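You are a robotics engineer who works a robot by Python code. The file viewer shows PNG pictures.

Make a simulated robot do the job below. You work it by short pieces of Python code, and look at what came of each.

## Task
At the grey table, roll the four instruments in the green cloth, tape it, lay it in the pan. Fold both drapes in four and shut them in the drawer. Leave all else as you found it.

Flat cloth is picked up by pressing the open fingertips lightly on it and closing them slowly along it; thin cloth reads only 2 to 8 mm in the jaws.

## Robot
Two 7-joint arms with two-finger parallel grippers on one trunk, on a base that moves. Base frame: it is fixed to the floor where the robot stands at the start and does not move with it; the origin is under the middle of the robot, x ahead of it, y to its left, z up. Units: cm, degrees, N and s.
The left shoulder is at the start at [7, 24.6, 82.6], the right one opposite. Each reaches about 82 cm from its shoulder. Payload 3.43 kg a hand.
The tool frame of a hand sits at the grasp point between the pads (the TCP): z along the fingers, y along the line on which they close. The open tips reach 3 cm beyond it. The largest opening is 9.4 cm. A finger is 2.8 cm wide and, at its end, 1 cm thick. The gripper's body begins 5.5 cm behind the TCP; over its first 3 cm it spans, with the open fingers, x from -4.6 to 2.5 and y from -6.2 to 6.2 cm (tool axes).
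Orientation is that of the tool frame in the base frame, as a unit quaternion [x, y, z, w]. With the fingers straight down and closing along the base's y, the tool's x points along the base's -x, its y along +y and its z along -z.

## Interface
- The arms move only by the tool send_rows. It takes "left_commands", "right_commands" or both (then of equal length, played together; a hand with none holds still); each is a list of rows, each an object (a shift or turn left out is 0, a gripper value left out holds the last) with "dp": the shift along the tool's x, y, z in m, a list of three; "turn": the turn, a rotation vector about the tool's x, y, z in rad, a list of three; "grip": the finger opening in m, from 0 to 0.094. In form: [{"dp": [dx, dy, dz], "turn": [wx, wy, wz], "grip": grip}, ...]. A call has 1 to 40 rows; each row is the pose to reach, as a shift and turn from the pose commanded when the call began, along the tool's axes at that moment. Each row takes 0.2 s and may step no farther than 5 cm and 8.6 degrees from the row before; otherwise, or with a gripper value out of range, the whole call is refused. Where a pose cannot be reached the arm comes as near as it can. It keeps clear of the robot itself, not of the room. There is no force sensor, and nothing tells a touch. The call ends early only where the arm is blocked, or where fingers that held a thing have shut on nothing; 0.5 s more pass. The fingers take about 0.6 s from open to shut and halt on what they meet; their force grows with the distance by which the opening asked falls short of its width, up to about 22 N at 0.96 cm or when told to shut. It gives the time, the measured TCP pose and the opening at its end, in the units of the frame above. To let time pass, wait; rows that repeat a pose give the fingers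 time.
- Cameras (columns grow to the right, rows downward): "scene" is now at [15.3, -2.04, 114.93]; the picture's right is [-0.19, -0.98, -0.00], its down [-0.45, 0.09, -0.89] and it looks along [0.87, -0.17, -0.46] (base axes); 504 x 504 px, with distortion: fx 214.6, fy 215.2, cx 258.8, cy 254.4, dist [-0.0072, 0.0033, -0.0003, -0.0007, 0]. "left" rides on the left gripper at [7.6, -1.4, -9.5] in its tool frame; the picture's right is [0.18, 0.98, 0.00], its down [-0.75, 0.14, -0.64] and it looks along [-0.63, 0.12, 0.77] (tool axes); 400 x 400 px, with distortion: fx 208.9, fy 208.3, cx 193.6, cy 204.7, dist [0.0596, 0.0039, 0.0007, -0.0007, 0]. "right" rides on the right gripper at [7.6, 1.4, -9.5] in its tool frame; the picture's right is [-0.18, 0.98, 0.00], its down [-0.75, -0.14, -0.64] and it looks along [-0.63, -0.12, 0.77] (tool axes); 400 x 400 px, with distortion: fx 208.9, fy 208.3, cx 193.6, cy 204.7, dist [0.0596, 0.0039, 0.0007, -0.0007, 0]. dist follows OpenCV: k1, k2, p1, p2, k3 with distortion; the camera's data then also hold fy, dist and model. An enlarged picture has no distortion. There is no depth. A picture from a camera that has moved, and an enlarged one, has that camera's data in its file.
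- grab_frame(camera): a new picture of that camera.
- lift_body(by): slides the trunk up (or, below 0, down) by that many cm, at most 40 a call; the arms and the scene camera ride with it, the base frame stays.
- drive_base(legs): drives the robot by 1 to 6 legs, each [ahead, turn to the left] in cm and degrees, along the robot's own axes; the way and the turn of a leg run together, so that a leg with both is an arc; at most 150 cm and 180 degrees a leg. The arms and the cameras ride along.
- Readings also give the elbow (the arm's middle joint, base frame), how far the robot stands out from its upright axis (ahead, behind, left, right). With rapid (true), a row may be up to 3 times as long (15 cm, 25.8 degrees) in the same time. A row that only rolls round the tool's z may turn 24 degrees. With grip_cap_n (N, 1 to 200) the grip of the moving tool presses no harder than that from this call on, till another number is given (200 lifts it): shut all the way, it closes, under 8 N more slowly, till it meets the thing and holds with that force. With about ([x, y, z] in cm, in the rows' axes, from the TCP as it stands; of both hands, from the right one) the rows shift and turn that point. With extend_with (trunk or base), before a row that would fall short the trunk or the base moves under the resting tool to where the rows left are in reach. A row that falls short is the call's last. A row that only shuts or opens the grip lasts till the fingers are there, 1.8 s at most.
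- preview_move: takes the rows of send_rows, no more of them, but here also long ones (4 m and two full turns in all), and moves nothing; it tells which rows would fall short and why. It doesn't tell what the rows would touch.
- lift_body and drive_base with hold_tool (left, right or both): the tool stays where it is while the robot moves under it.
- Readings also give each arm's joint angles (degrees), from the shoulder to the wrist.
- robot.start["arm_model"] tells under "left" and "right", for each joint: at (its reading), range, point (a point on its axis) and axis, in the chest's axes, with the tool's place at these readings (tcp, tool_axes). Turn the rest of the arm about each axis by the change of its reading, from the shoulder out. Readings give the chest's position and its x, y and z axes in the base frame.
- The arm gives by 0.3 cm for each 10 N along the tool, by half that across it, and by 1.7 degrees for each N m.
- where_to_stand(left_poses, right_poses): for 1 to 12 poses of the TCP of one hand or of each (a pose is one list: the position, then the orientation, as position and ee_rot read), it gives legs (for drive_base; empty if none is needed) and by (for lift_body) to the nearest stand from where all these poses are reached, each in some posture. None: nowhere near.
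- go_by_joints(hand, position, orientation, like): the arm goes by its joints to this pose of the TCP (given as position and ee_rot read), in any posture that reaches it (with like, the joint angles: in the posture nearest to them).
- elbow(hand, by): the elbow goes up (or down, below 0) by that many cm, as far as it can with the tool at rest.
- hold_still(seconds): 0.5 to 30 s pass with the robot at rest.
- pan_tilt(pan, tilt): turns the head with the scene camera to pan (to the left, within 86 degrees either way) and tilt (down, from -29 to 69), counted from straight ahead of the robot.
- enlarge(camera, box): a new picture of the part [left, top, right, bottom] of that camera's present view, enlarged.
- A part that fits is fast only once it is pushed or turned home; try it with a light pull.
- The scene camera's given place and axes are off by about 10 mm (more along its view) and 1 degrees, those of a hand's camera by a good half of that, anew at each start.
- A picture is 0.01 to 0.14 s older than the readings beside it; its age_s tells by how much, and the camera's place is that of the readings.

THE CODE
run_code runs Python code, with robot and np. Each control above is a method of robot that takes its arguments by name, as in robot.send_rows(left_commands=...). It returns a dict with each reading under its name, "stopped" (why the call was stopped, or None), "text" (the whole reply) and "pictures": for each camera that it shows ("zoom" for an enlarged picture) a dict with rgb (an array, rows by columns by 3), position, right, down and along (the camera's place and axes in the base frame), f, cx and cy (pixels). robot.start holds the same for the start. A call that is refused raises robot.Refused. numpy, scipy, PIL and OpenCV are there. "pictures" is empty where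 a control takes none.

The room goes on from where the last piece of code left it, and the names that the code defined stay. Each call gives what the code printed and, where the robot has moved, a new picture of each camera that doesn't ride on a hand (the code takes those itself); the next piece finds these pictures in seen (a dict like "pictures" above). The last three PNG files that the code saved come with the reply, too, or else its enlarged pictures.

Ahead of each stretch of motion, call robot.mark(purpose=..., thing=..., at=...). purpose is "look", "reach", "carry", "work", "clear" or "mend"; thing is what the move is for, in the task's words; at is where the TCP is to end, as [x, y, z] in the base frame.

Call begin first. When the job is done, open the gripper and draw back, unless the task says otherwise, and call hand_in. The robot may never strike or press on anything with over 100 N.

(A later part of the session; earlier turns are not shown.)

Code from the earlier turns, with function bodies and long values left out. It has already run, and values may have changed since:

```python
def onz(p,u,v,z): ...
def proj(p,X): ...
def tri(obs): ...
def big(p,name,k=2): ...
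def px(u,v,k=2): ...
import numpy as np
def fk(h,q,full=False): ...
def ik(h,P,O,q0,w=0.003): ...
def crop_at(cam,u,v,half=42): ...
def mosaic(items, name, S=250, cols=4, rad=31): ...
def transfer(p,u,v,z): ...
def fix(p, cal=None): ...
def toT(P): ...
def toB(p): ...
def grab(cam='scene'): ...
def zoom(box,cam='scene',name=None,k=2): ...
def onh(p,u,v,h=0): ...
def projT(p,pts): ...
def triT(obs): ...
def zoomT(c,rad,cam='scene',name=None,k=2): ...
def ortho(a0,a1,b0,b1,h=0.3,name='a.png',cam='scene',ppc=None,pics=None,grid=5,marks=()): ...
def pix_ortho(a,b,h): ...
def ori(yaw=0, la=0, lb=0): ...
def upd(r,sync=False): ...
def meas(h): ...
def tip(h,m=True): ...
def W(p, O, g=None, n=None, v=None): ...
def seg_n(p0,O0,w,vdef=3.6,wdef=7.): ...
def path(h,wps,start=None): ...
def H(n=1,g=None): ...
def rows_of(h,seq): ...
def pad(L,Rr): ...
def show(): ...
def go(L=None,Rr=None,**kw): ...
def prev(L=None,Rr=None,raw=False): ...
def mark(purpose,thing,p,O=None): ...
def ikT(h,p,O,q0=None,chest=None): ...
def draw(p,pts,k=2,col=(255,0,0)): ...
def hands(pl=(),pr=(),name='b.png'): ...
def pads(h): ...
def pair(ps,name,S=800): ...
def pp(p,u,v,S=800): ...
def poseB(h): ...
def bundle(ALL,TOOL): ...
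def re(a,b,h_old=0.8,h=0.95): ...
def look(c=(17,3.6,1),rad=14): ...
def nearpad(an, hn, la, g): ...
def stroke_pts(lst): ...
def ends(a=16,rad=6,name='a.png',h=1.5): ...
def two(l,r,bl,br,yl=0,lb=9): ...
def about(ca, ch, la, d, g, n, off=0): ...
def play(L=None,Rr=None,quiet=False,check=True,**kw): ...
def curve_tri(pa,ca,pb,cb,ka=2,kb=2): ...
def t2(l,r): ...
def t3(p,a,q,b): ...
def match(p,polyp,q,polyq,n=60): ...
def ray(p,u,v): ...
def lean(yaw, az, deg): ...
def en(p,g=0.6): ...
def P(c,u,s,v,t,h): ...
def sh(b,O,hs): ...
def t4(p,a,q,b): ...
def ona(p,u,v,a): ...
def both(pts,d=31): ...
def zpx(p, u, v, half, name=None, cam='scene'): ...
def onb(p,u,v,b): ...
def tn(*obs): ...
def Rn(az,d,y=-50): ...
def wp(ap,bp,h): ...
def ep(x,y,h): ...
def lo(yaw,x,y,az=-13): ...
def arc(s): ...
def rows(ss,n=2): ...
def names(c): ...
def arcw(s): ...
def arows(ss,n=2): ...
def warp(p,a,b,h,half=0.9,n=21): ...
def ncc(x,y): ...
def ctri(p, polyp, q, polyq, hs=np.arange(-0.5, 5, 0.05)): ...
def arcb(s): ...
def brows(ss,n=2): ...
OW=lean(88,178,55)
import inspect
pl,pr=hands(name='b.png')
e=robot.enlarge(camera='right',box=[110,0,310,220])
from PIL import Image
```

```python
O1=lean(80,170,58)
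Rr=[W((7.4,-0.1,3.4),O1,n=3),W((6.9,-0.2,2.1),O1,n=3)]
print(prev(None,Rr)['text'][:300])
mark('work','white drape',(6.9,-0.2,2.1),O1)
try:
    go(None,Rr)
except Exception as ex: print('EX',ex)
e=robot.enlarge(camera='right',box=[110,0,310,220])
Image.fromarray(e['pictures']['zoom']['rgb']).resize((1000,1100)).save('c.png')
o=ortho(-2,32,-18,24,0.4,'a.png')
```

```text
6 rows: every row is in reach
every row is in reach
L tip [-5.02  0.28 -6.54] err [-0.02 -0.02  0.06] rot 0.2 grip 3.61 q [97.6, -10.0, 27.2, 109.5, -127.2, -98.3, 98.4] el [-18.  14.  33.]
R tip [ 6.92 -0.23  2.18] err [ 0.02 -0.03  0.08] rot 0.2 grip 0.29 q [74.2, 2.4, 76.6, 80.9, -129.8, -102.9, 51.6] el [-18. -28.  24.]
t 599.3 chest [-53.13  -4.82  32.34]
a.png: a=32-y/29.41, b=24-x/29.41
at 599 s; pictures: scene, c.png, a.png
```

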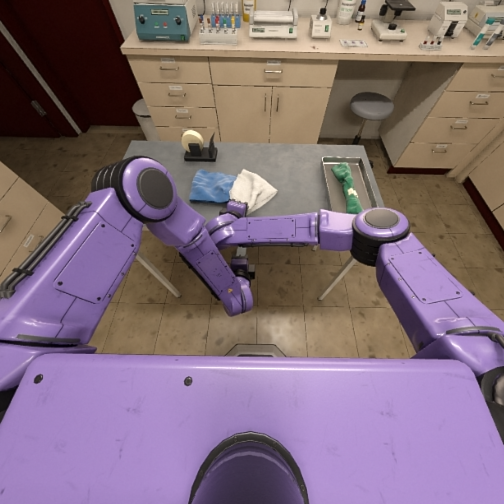

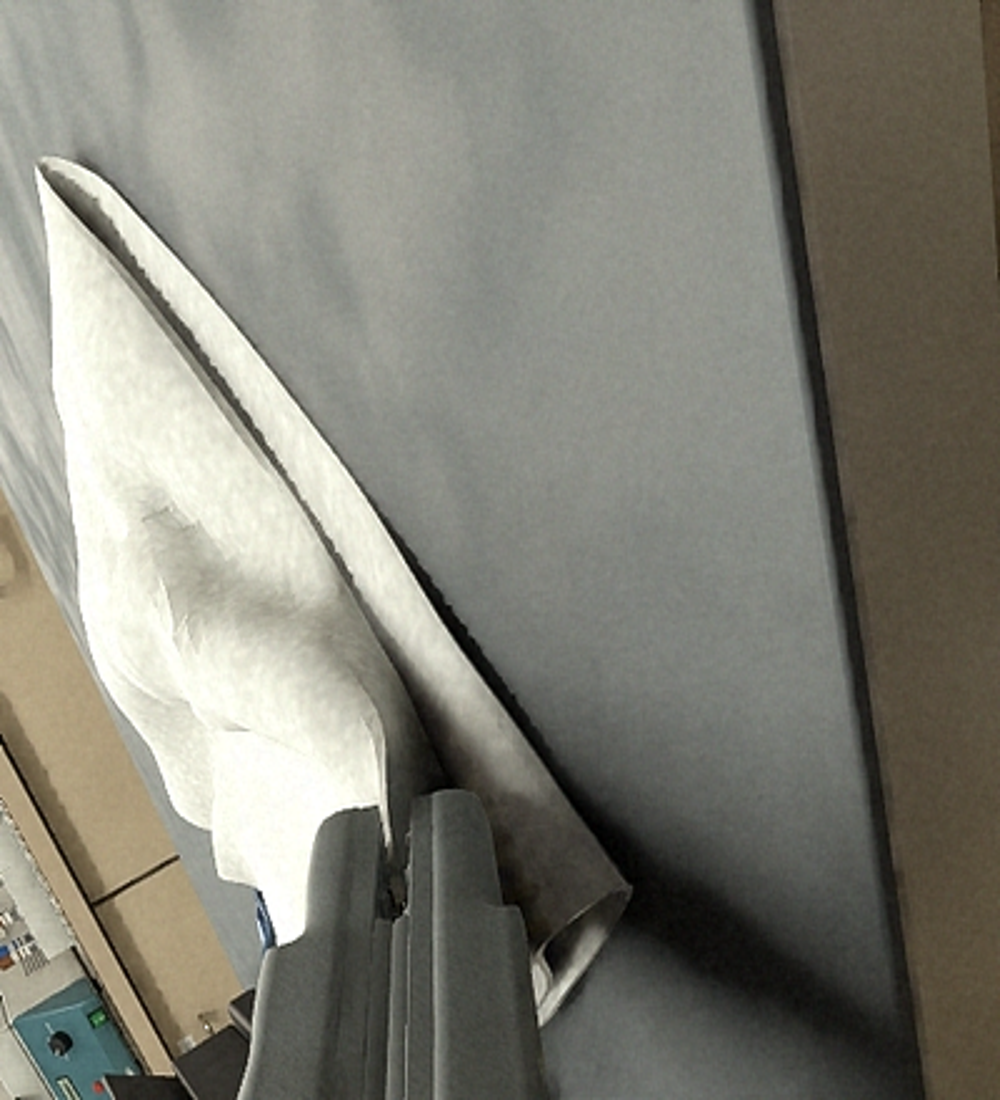

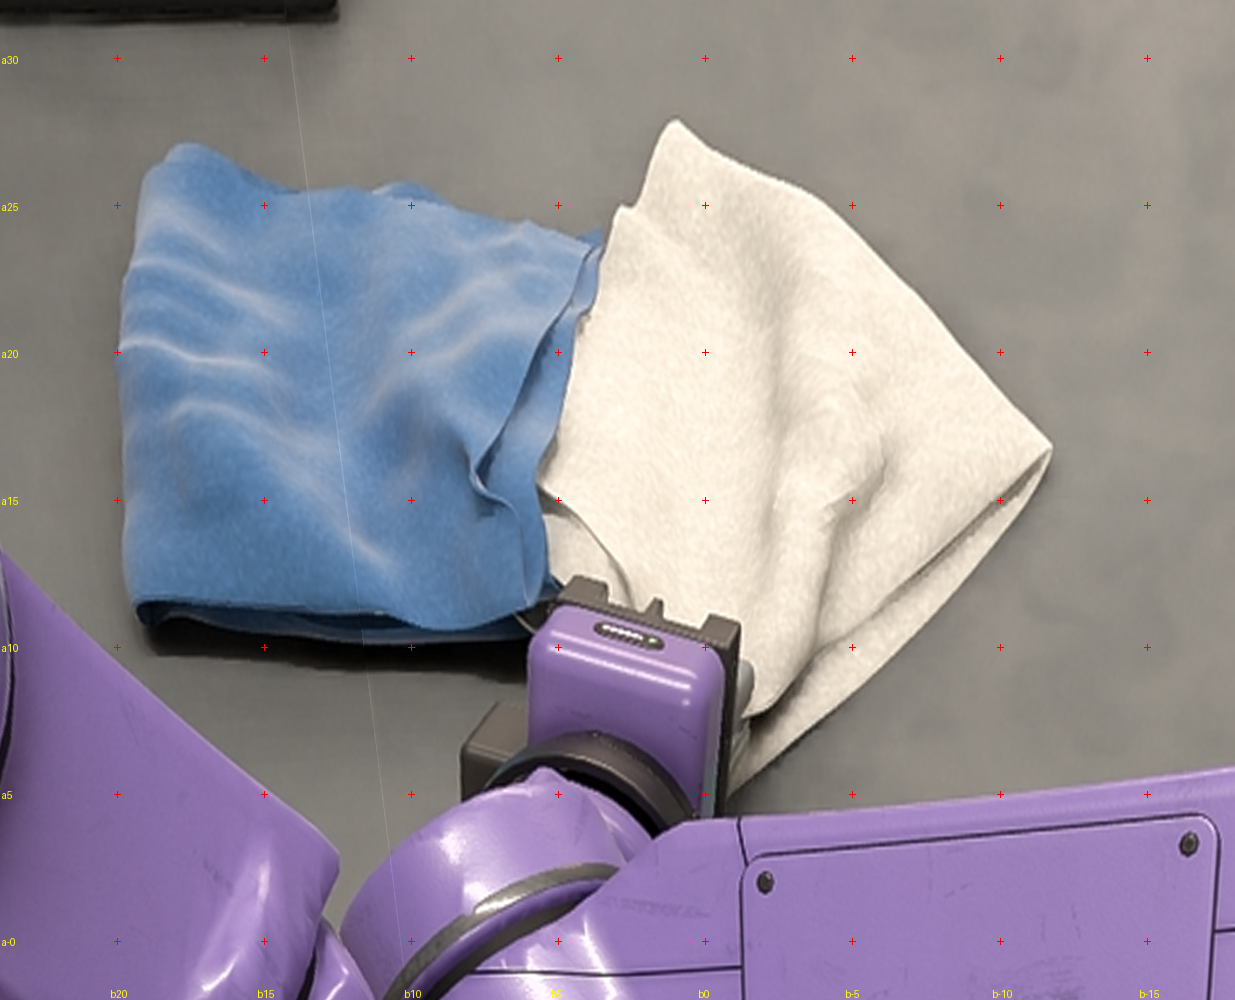

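```python
z=zoomT((17,1,1),14,'scene','a.png')
pl,pr=hands(name='b.png')
```

```text
at 599 s; pictures: a.png, b.png
```

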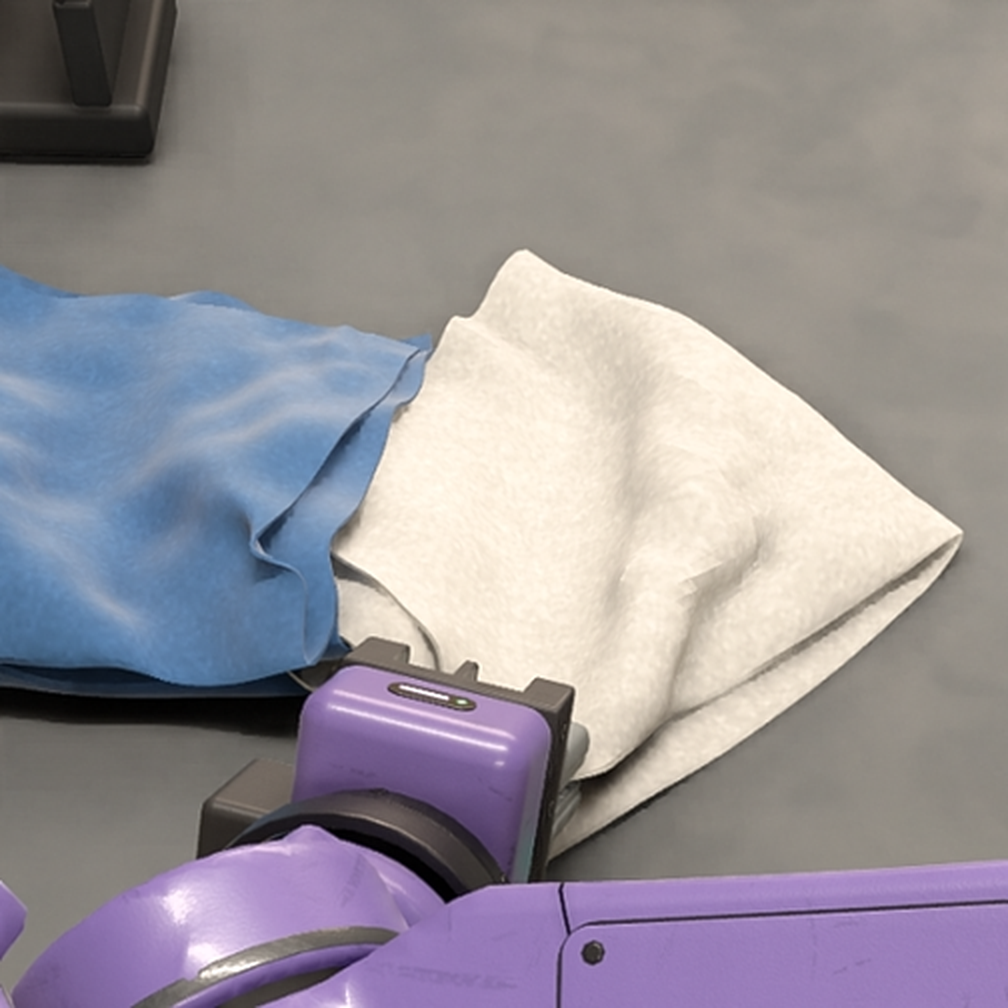

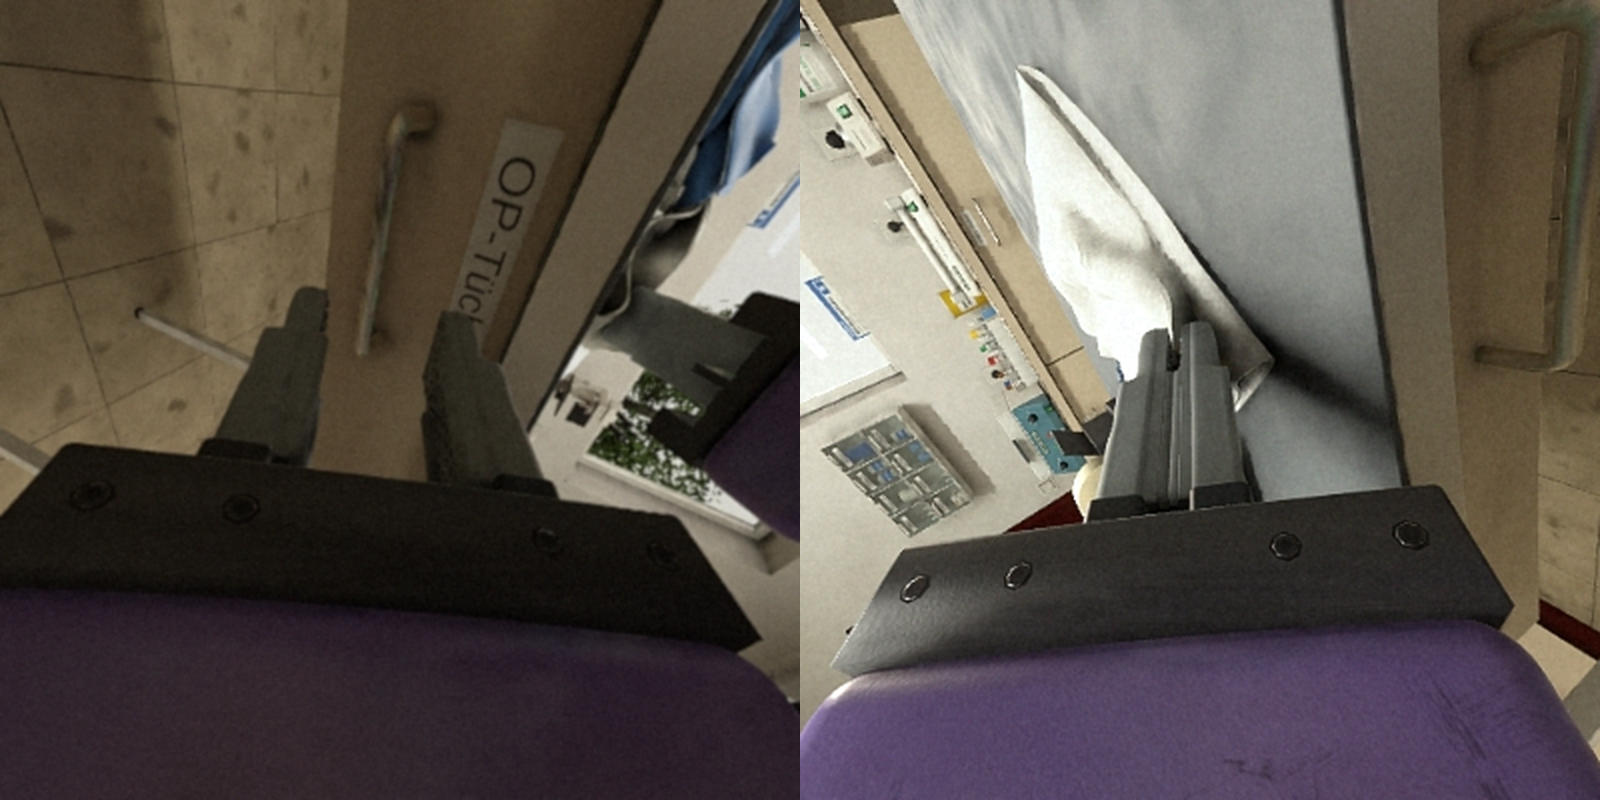

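```python
def barTip(out,ln,depth=1.45):
    # fingertip for a bar at a=1.4-out, h=-10.05, bar 'depth' behind the tips
    t=np.radians(ln)
    return (1.4-out+depth*np.sin(t),0.3,-10.05-depth*np.cos(t))
L=[W(barTip(0,63),lean(-90,180,63),g=3.6,n=5),H(2,g=0)]
for out,ln,n in [(3,63,3),(8,60,3),(14,50,3),(20,38,3),(26,26,3),(30,20,3)]:
    L.append(W(barTip(out,ln),lean(-90,180,ln),n=n))
print(prev(L,None)['text'][:1500])
for out,ln in [(0,63),(8,60),(14,50),(20,38),(26,26),(30,20)]:
    q,err,el=ikT('left',barTip(out,ln),lean(-90,180,ln))
    print(out,ln,np.round(q),np.round(err,2),np.round(el))
print([ (j['range']) for j in robot.start['arm_model']['left']['joints']] if 'joints' in robot.start['arm_model']['left'] else robot.start['arm_model']['left'].keys())
```

```text
25 rows: every row is in reach
every row is in reach
0 63 [  92.  -12.   22.   90. -136.  -81.   90.] 0.0 [-18.  13.  30.]
8 60 [  92.  -11.   25.  103. -130.  -93.   97.] 0.0 [-18.  13.  31.]
14 50 [  95.  -10.   29.  113. -126.  -91.   95.] 0.0 [-18.  14.  32.]
20 38 [  97.   -7.   33.  121. -122.  -85.   90.] 0.0 [-18.  15.  33.]
26 26 [  97.   -5.   36.  127. -118.  -79.   85.] 0.0 [-17.  16.  33.]
30 20 [  95.   -4.   38.  130. -116.  -77.   84.] 0.0 [-17.  16.  33.]
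dict_keys(['at', 'range', 'point', 'axis', 'slides', 'tcp', 'tool_axes'])
at 599 s; pictures: scene
```

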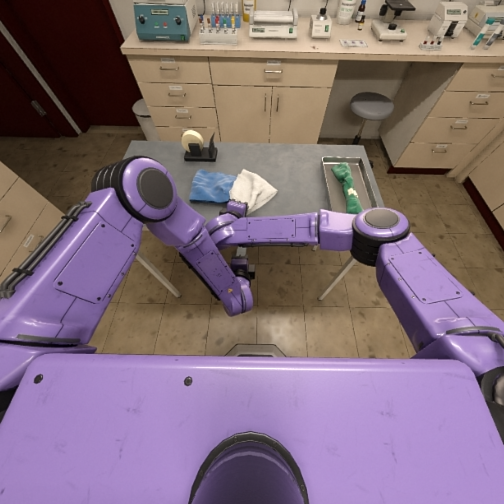

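```python
OL=lean(-90,180,63)
mark('reach','drawer handle',barTip(0,63),OL)
try:
    go([W((0.2,0.3,-9.4),OL,g=3.4,n=3),W(barTip(0,63),OL,g=3.0,n=3),H(1,g=0)],None)
except Exception as ex: print('EX',ex)
pl,pr=hands(name='b.png')
```

```text
L tip [  2.72   0.28 -10.66] err [ 0.03 -0.02  0.05] rot 0.4 grip 0.77 q [79.8, 7.3, 40.9, 90.1, -149.3, -86.5, 72.6] el [-18.  22.  25.]
R tip [ 6.91 -0.19  2.19] err [0.01 0.01 0.09] rot 0.1 grip 0.29 q [74.1, 2.3, 76.5, 80.8, -129.9, -102.8, 51.6] el [-18. -28.  24.]
t 602.0 chest [-53.14  -4.78  32.45]
at 602 s; pictures: scene, b.png
```

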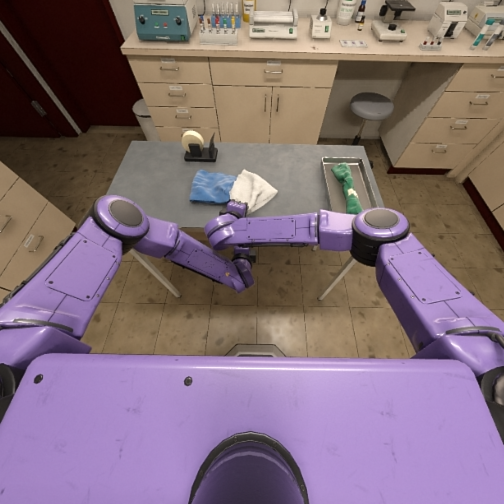

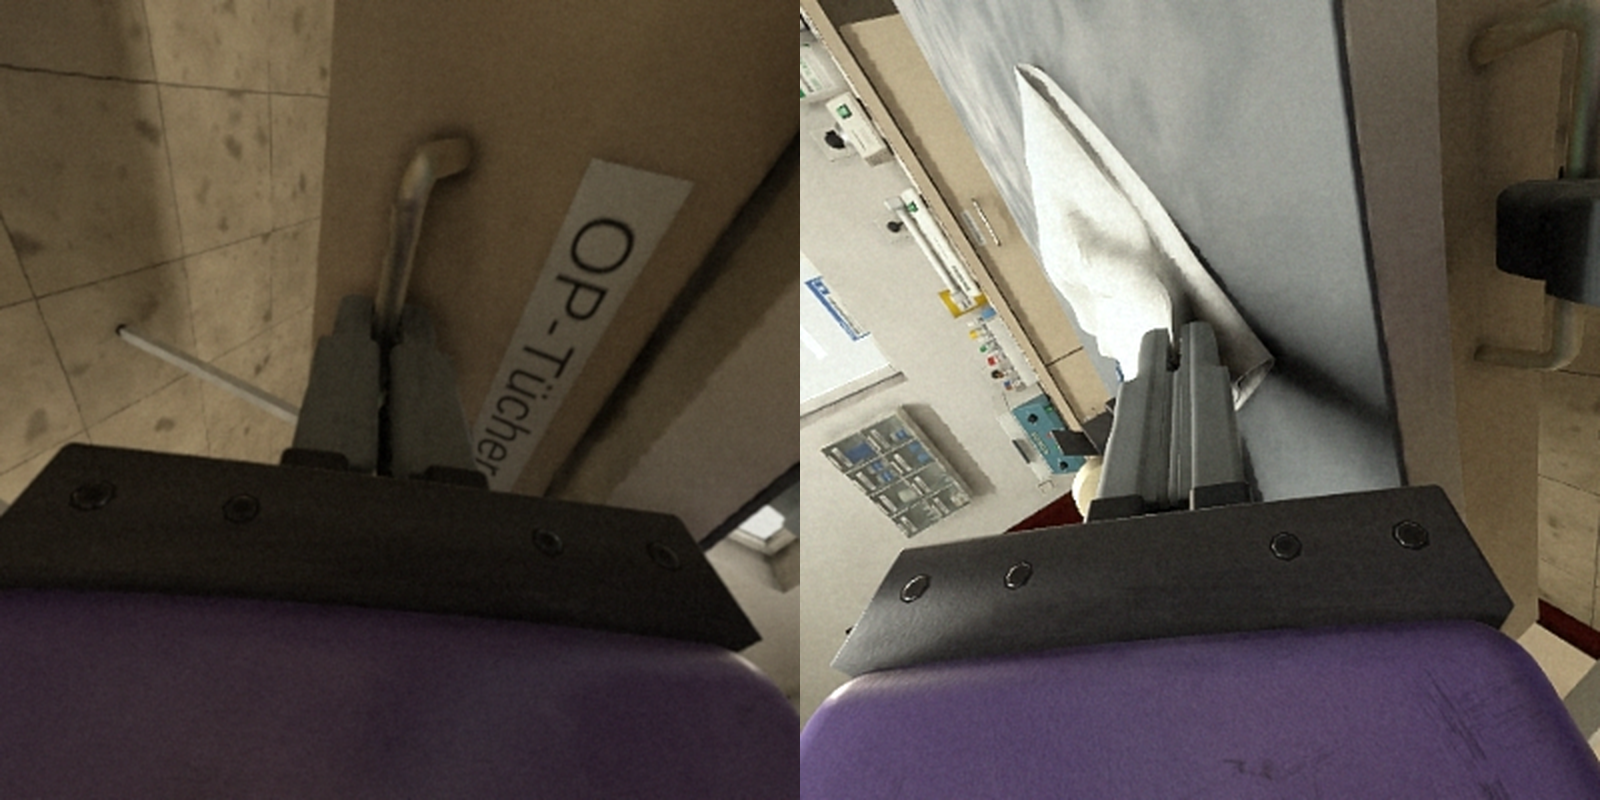

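```python
L=[]
for out,ln,n in [(2,63,3),(8,60,4),(14,50,3),(20,38,4)]:
    L.append(W(barTip(out,ln),lean(-90,180,ln),n=n))
mark('work','drawer',barTip(20,38),lean(-90,180,38))
try:
    go(L,None)
except Exception as ex: print('EX',ex)
z=zoomT((-5,0,-8),36,'scene','a.png')
pl,pr=hands(name='b.png')
```

```text
L tip [-17.09   0.23 -10.96] err [ 0.62 -0.07  0.23] rot 1.2 grip 0.77 q [79.0, 14.9, 46.4, 121.3, -130.1, -99.9, 73.8] el [-19.  25.  25.]
R tip [ 7.01 -0.25  2.12] err [ 0.11 -0.05  0.02] rot 0.2 grip 0.29 q [74.2, 2.4, 76.6, 80.9, -129.8, -102.9, 51.5] el [-18. -28.  24.]
t 605.3 chest [-53.04  -4.82  32.31]
at 605 s; pictures: scene, a.png, b.png
```

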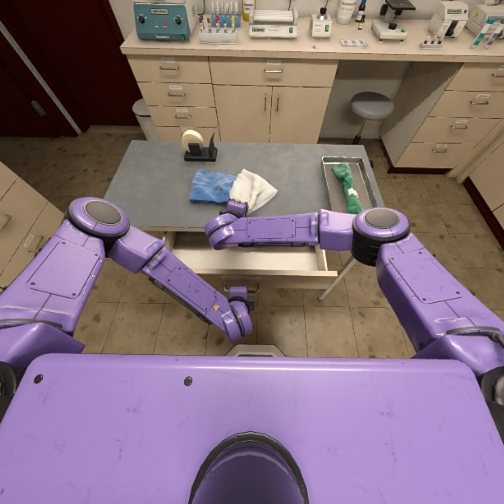

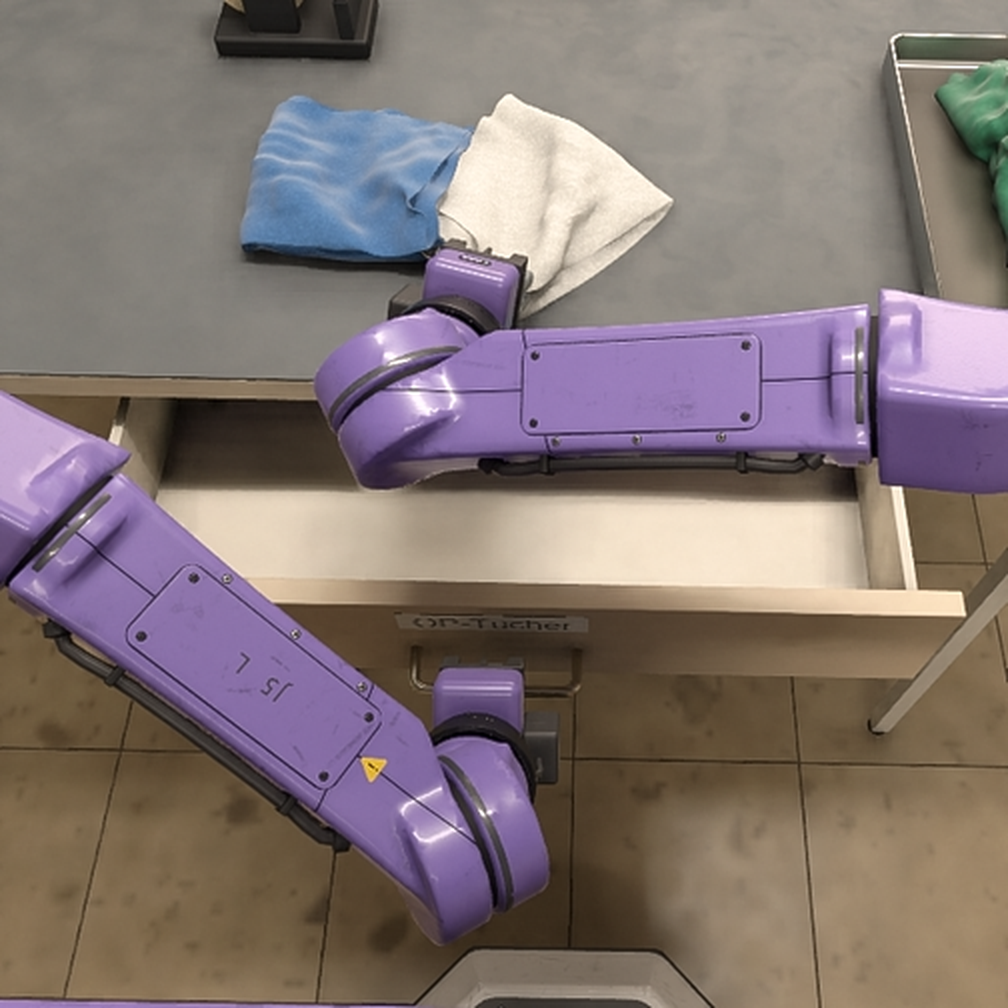

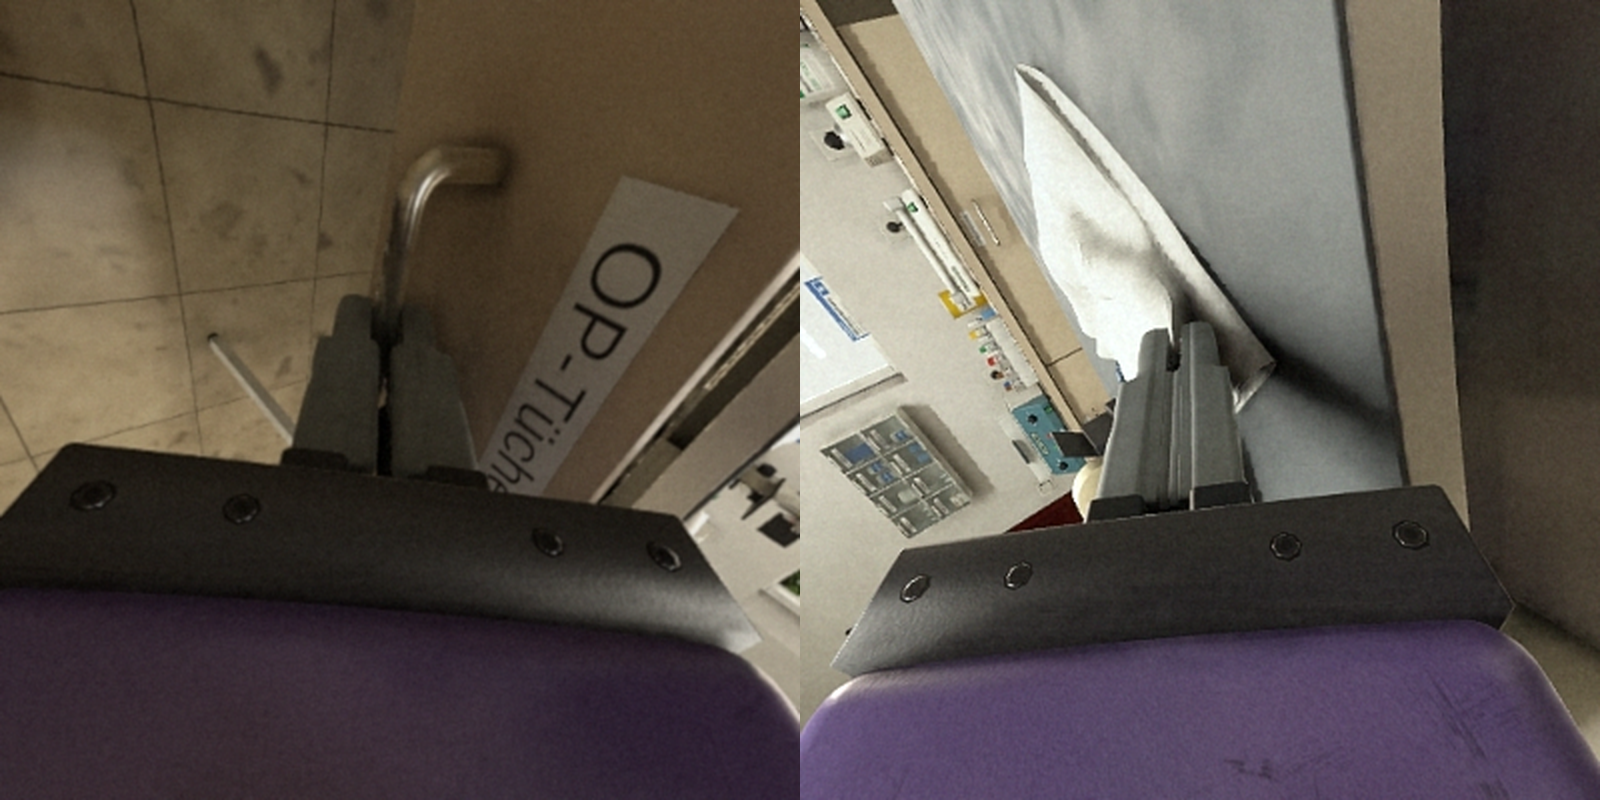

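```python
im=pr['rgb'].astype(float)
im=np.clip((im/255)**0.5*300,0,255).astype(np.uint8)
Image.fromarray(im[:,250:]).resize((450,1200)).save('c.png')
z=zoomT((-5,-20,-8),16,'scene','a.png')
z2=zoomT((-5,20,-8),16,'scene','b.png')
print(np.round(toT(np.array(pr['position'])),1))
```

```text
[-6.8 -5.8  7.2]
at 605 s; pictures: c.png, a.png, b.png
```

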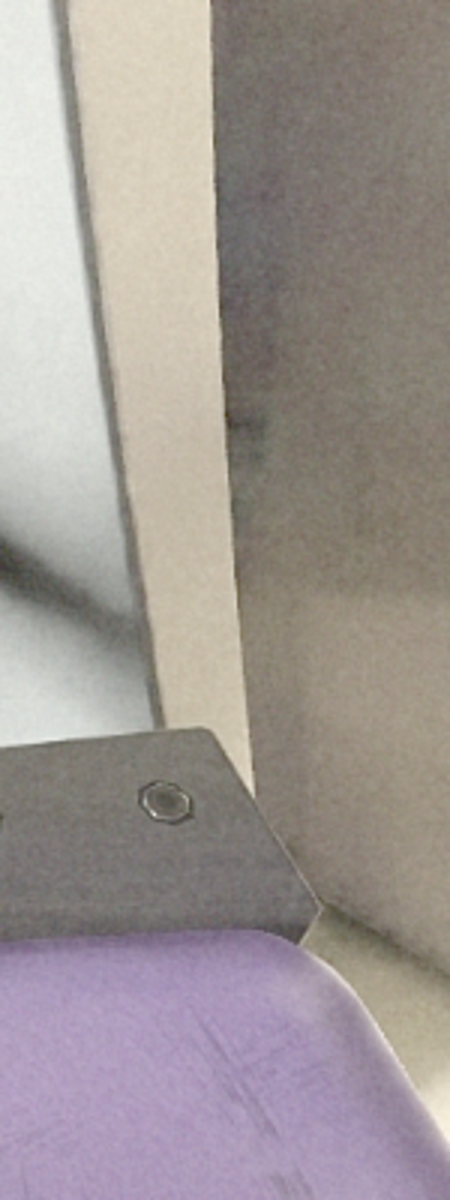

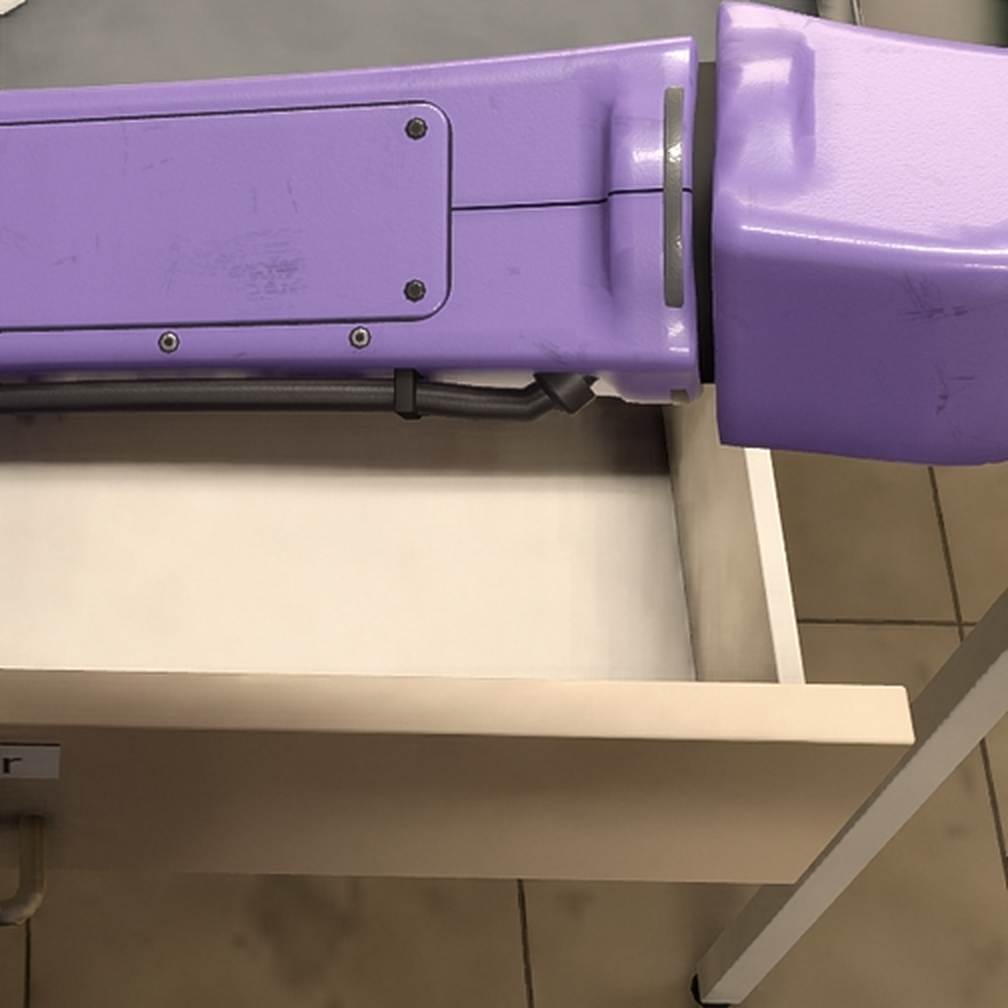

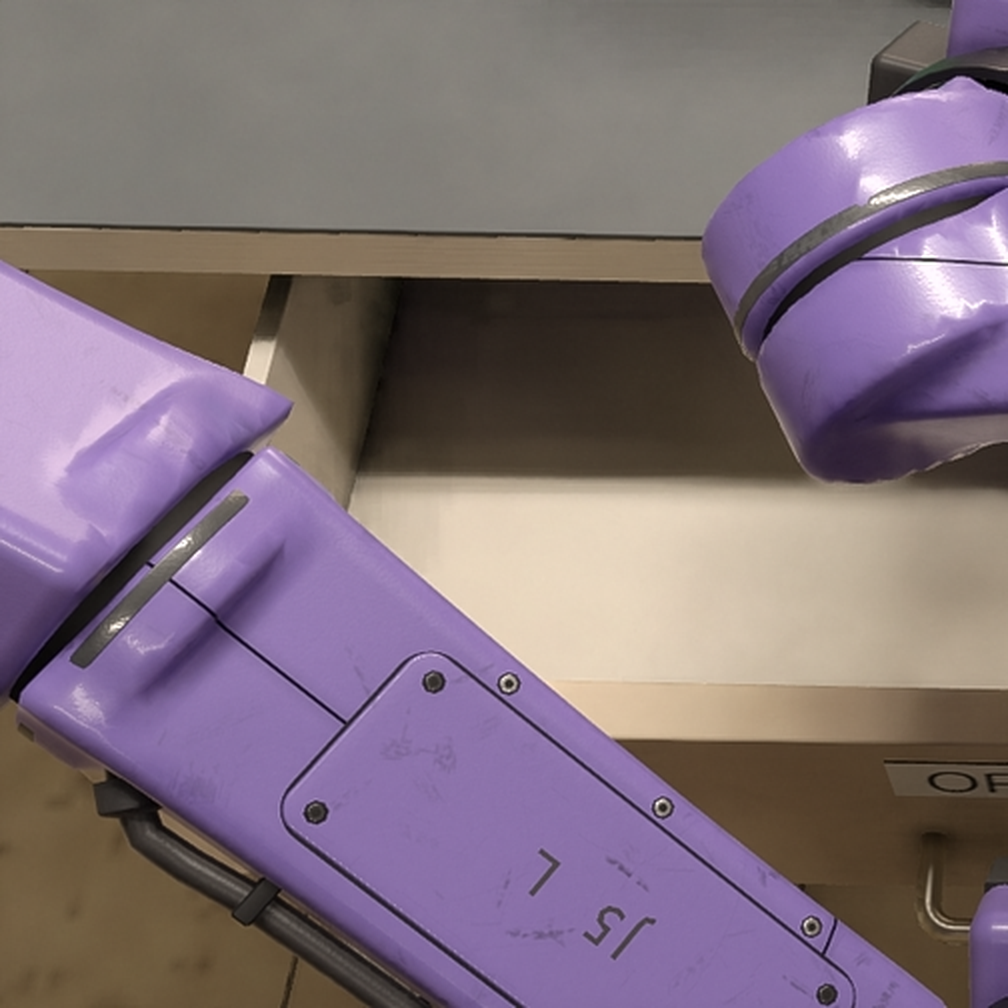

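```python
print('front top', [np.round(onh(z,u/2,v/2,-3.2),1) for u,v in [(905,687),(913,743),(20,671),(20,725)]])
print('front bottom', [np.round(ona(z,u/2,v/2,-15.1),1) for u,v in [(790,882),(100,873),(913,743)]])
for h in (-4,-5,-6,-7):
    print(h,'R side top',[np.round(onh(z,u/2,v/2,h),1) for u,v in [(745,450),(778,682),(803,682)]],'L',[np.round(onh(z2,u/2,v/2,h),1) for u,v in [(290,278),(264,382)]])
for h in (-12,-13,-14):
    print(h,'floor',[np.round(onh(z,u/2,v/2,h),1) for u,v in [(665,410),(695,680)]],'L',[np.round(onh(z2,u/2,v/2,h),1) for u,v in [(402,280),(348,505)]], 'cam R',[np.round(onh(pr,250+u/3,v/3,h),1) for u,v in [(325,903),(449,975)]])
```

```text
front top [array([-13.2, -29.9,  -3.2]), array([-14.9, -29.8,  -3.2]), array([-13.3,  -4.9,  -3.2]), array([-15. ,  -4.9,  -3.2])]
front bottom [array([-15.1, -29.6, -14.2]), array([-15.1,  -7.6, -14.7]), array([-15.1, -29.7,  -2.8])]
-4 R side top [array([ -5.1, -26.6,  -4. ]), array([-12.8, -26.6,  -4. ]), array([-12.8, -27.3,  -4. ])] L [array([ 0.9, 26.7, -4. ]), array([-3. , 26.7, -4. ])]
-5 R side top [array([ -4.5, -26.9,  -5. ]), array([-12.3, -26.9,  -5. ]), array([-12.3, -27.7,  -5. ])] L [array([ 1.5, 27.2, -5. ]), array([-2.4, 27.2, -5. ])]
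-6 R side top [array([ -4. , -27.3,  -6. ]), array([-11.9, -27.3,  -6. ]), array([-11.9, -28. ,  -6. ])] L [array([ 2.2, 27.8, -6. ]), array([-1.8, 27.7, -6. ])]
-7 R side top [array([ -3.4, -27.6,  -7. ]), array([-11.4, -27.6,  -7. ]), array([-11.4, -28.4,  -7. ])] L [array([ 2.9, 28.3, -7. ]), array([-1.2, 28.2, -7. ])]
-12 floor [array([  1.1, -26.8, -12. ]), array([ -9.1, -26.7, -12. ])] L [array([  6.3,  26.9, -12. ]), array([ -2.9,  26.8, -12. ])] cam R [array([  4.2,  25.6, -12. ]), array([  0.3,  25.4, -12. ])]
-13 floor [array([  1.7, -27.1, -13. ]), array([ -8.6, -27. , -13. ])] L [array([  7. ,  27.3, -13. ]), array([ -2.3,  27.3, -13. ])] cam R [array([  4.8,  27.2, -13. ]), array([  0.6,  27.1, -13. ])]
-14 floor [array([  2.3, -27.4, -14. ]), array([ -8.2, -27.3, -14. ])] L [array([  7.7,  27.8, -14. ]), array([ -1.8,  27.7, -14. ])] cam R [array([  5.3,  28.9, -14. ]), array([  1. ,  28.7, -14. ])]
at 605 s; pictures: none, as the robot has not moved
```

```python
mark('work','drawer',barTip(28,24),lean(-90,180,24))
try:
    go([W(barTip(22.5,34),lean(-90,180,34),n=3)],None)
    e=tip('left')[0]-barTip(22.5,34)[0]
    print(e)
    if e<1.1:
        go([W(barTip(25.5,29),lean(-90,180,29),n=3)],None)
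        e=tip('left')[0]-barTip(25.5,29)[0]; print(e)
except Exception as ex: print('EX',ex)
z=zoomT((-5,0,-8),36,'scene','a.png')
pl,pr=hands(name='b.png')
```

```text
L tip [-19.61   0.22 -10.99] err [ 0.68 -0.08  0.27] rot 1.6 grip 0.77 q [78.1, 15.5, 47.2, 123.8, -127.7, -100.6, 73.8] el [-19.  26.  24.]
R tip [ 7.02 -0.25  2.1 ] err [ 0.12 -0.05 -0.  ] rot 0.1 grip 0.29 q [74.2, 2.4, 76.6, 80.9, -129.8, -102.8, 51.5] el [-18. -28.  24.]
t 606.3 chest [-53.01  -4.81  32.37]
0.677958006011707
L tip [-22.76   0.22 -11.02] err [ 0.63 -0.08  0.3 ] rot 1.4 grip 0.77 q [77.9, 15.4, 47.6, 126.8, -124.2, -99.8, 74.0] el [-19.  25.  24.]
R tip [ 7.01 -0.24  2.12] err [ 0.11 -0.04  0.02] rot 0.1 grip 0.29 q [74.2, 2.4, 76.5, 80.9, -129.8, -102.8, 51.5] el [-18. -28.  24.]
t 607.3 chest [-53.03  -4.8   32.37]
0.6340897887419921
at 607 s; pictures: scene, a.png, b.png
```

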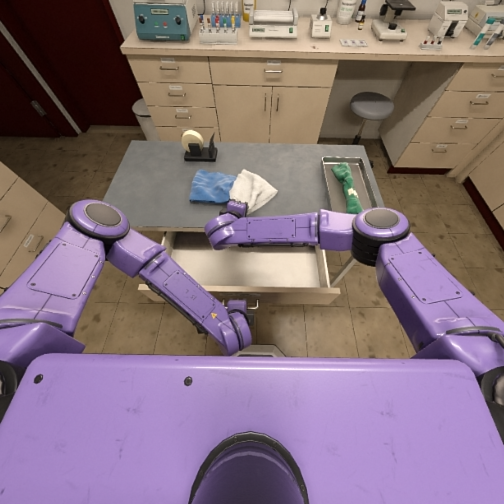

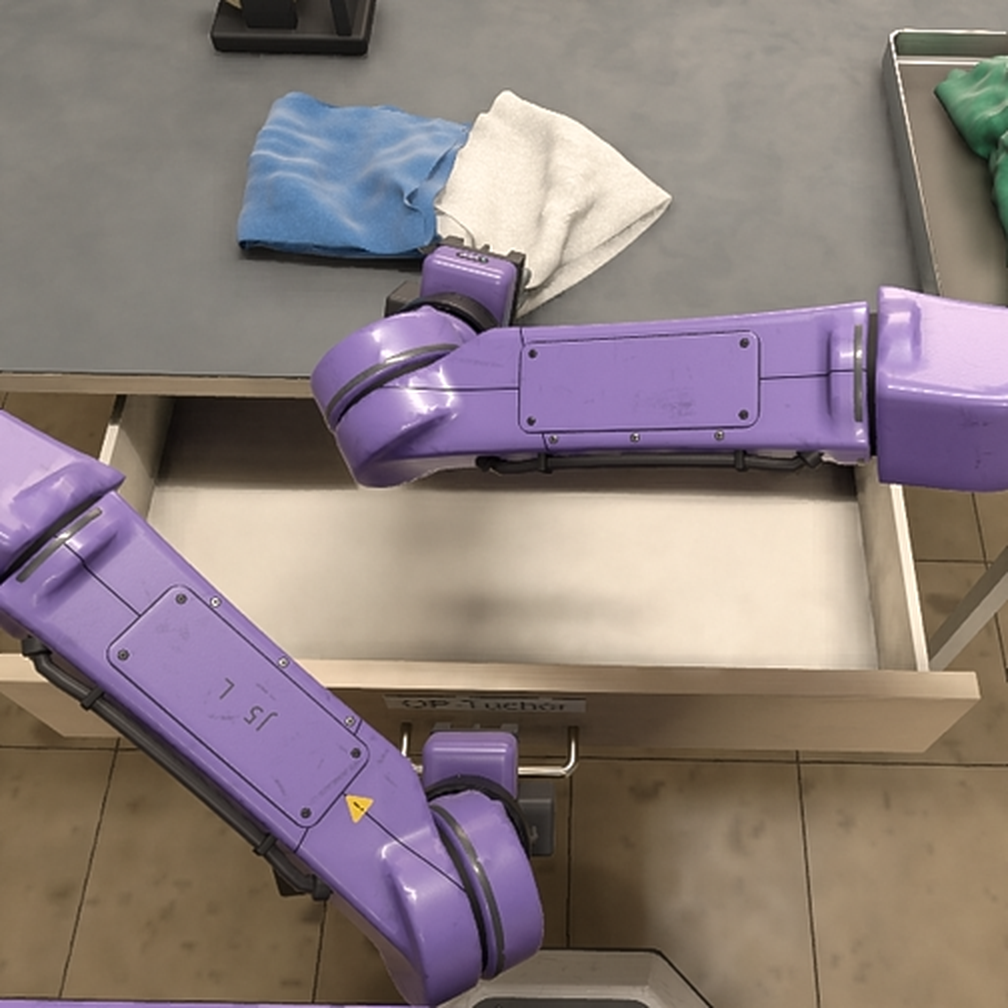

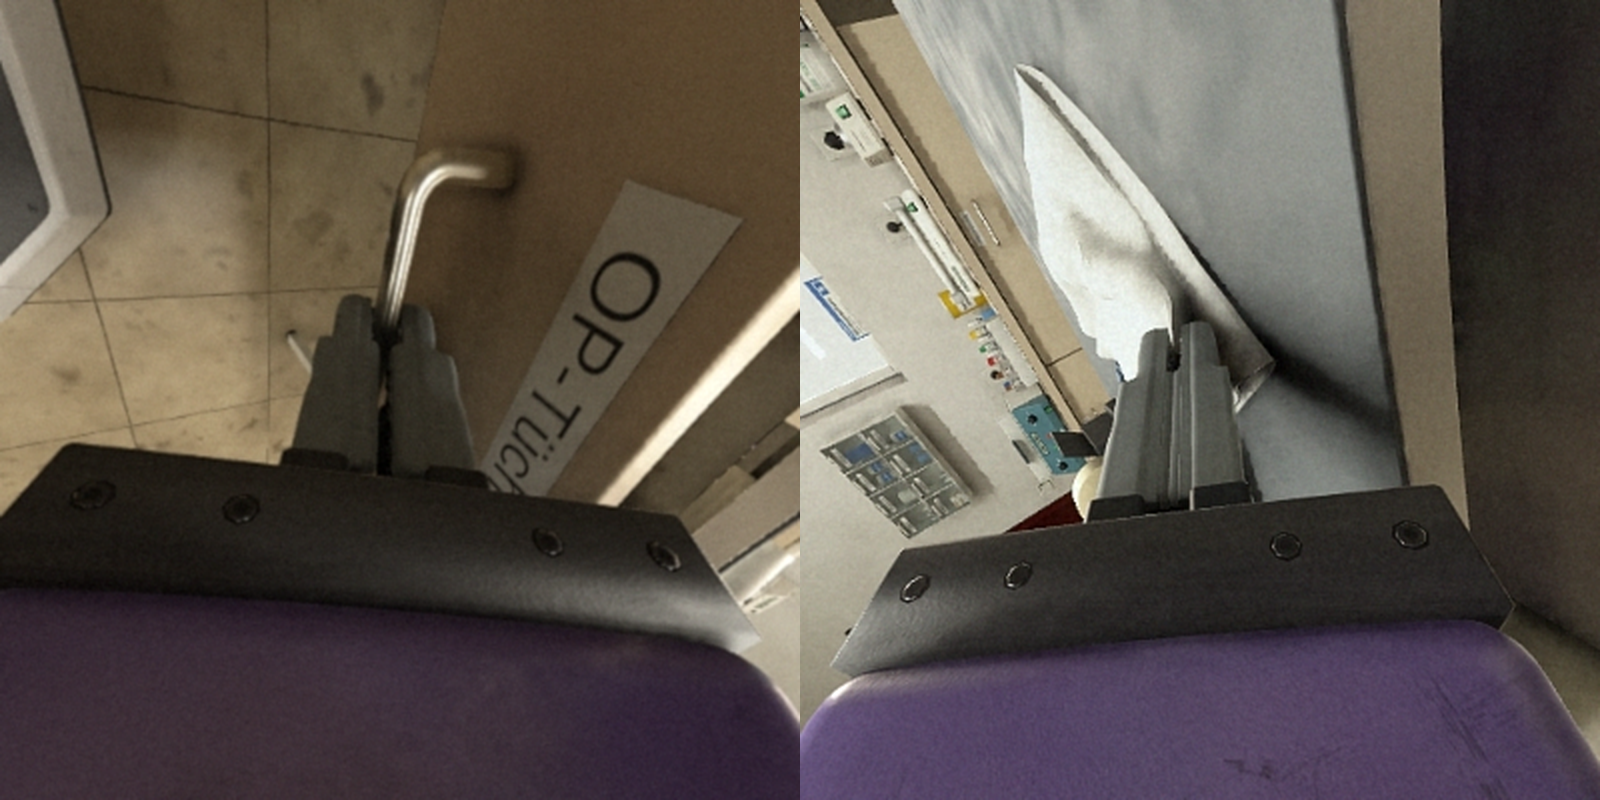

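```python
mark('work','drawer',barTip(31.5,19),lean(-90,180,19))
try:
    for out,ln in [(28.5,24),(31.5,19)]:
        go([W(barTip(out,ln),lean(-90,180,ln),n=3)],None)
        e=tip('left')[0]-barTip(out,ln)[0]; print(out,e)
        if e>1.05: break
except Exception as ex: print('EX',ex)
z=zoomT((-8,0,-8),36,'scene','a.png')
pl,pr=hands(name='b.png')
```

```text
L tip [-25.88   0.21 -11.05] err [ 0.63 -0.09  0.33] rot 1.4 grip 0.79 q [76.3, 15.8, 48.8, 129.1, -121.1, -99.9, 73.6] el [-19.  26.  24.]
R tip [ 7.01 -0.23  2.13] err [ 0.11 -0.03  0.03] rot 0.1 grip 0.29 q [74.2, 2.4, 76.5, 80.9, -129.8, -102.8, 51.5] el [-18. -28.  24.]
t 608.3 chest [-53.05  -4.78  32.38]
28.5 0.6322129245388304
L tip [-29.01   0.2  -11.06] err [ 0.62 -0.1   0.37] rot 1.5 grip 0.77 q [75.7, 15.2, 49.0, 131.2, -118.2, -98.7, 74.2] el [-19.  25.  23.]
R tip [ 7.01 -0.23  2.12] err [ 0.11 -0.03  0.02] rot 0.1 grip 0.29 q [74.2, 2.4, 76.5, 80.9, -129.8, -102.8, 51.5] el [-18. -28.  24.]
t 609.4 chest [-53.03  -4.79  32.38]
31.5 0.6174200690197189
at 609 s; pictures: scene, a.png, b.png
```

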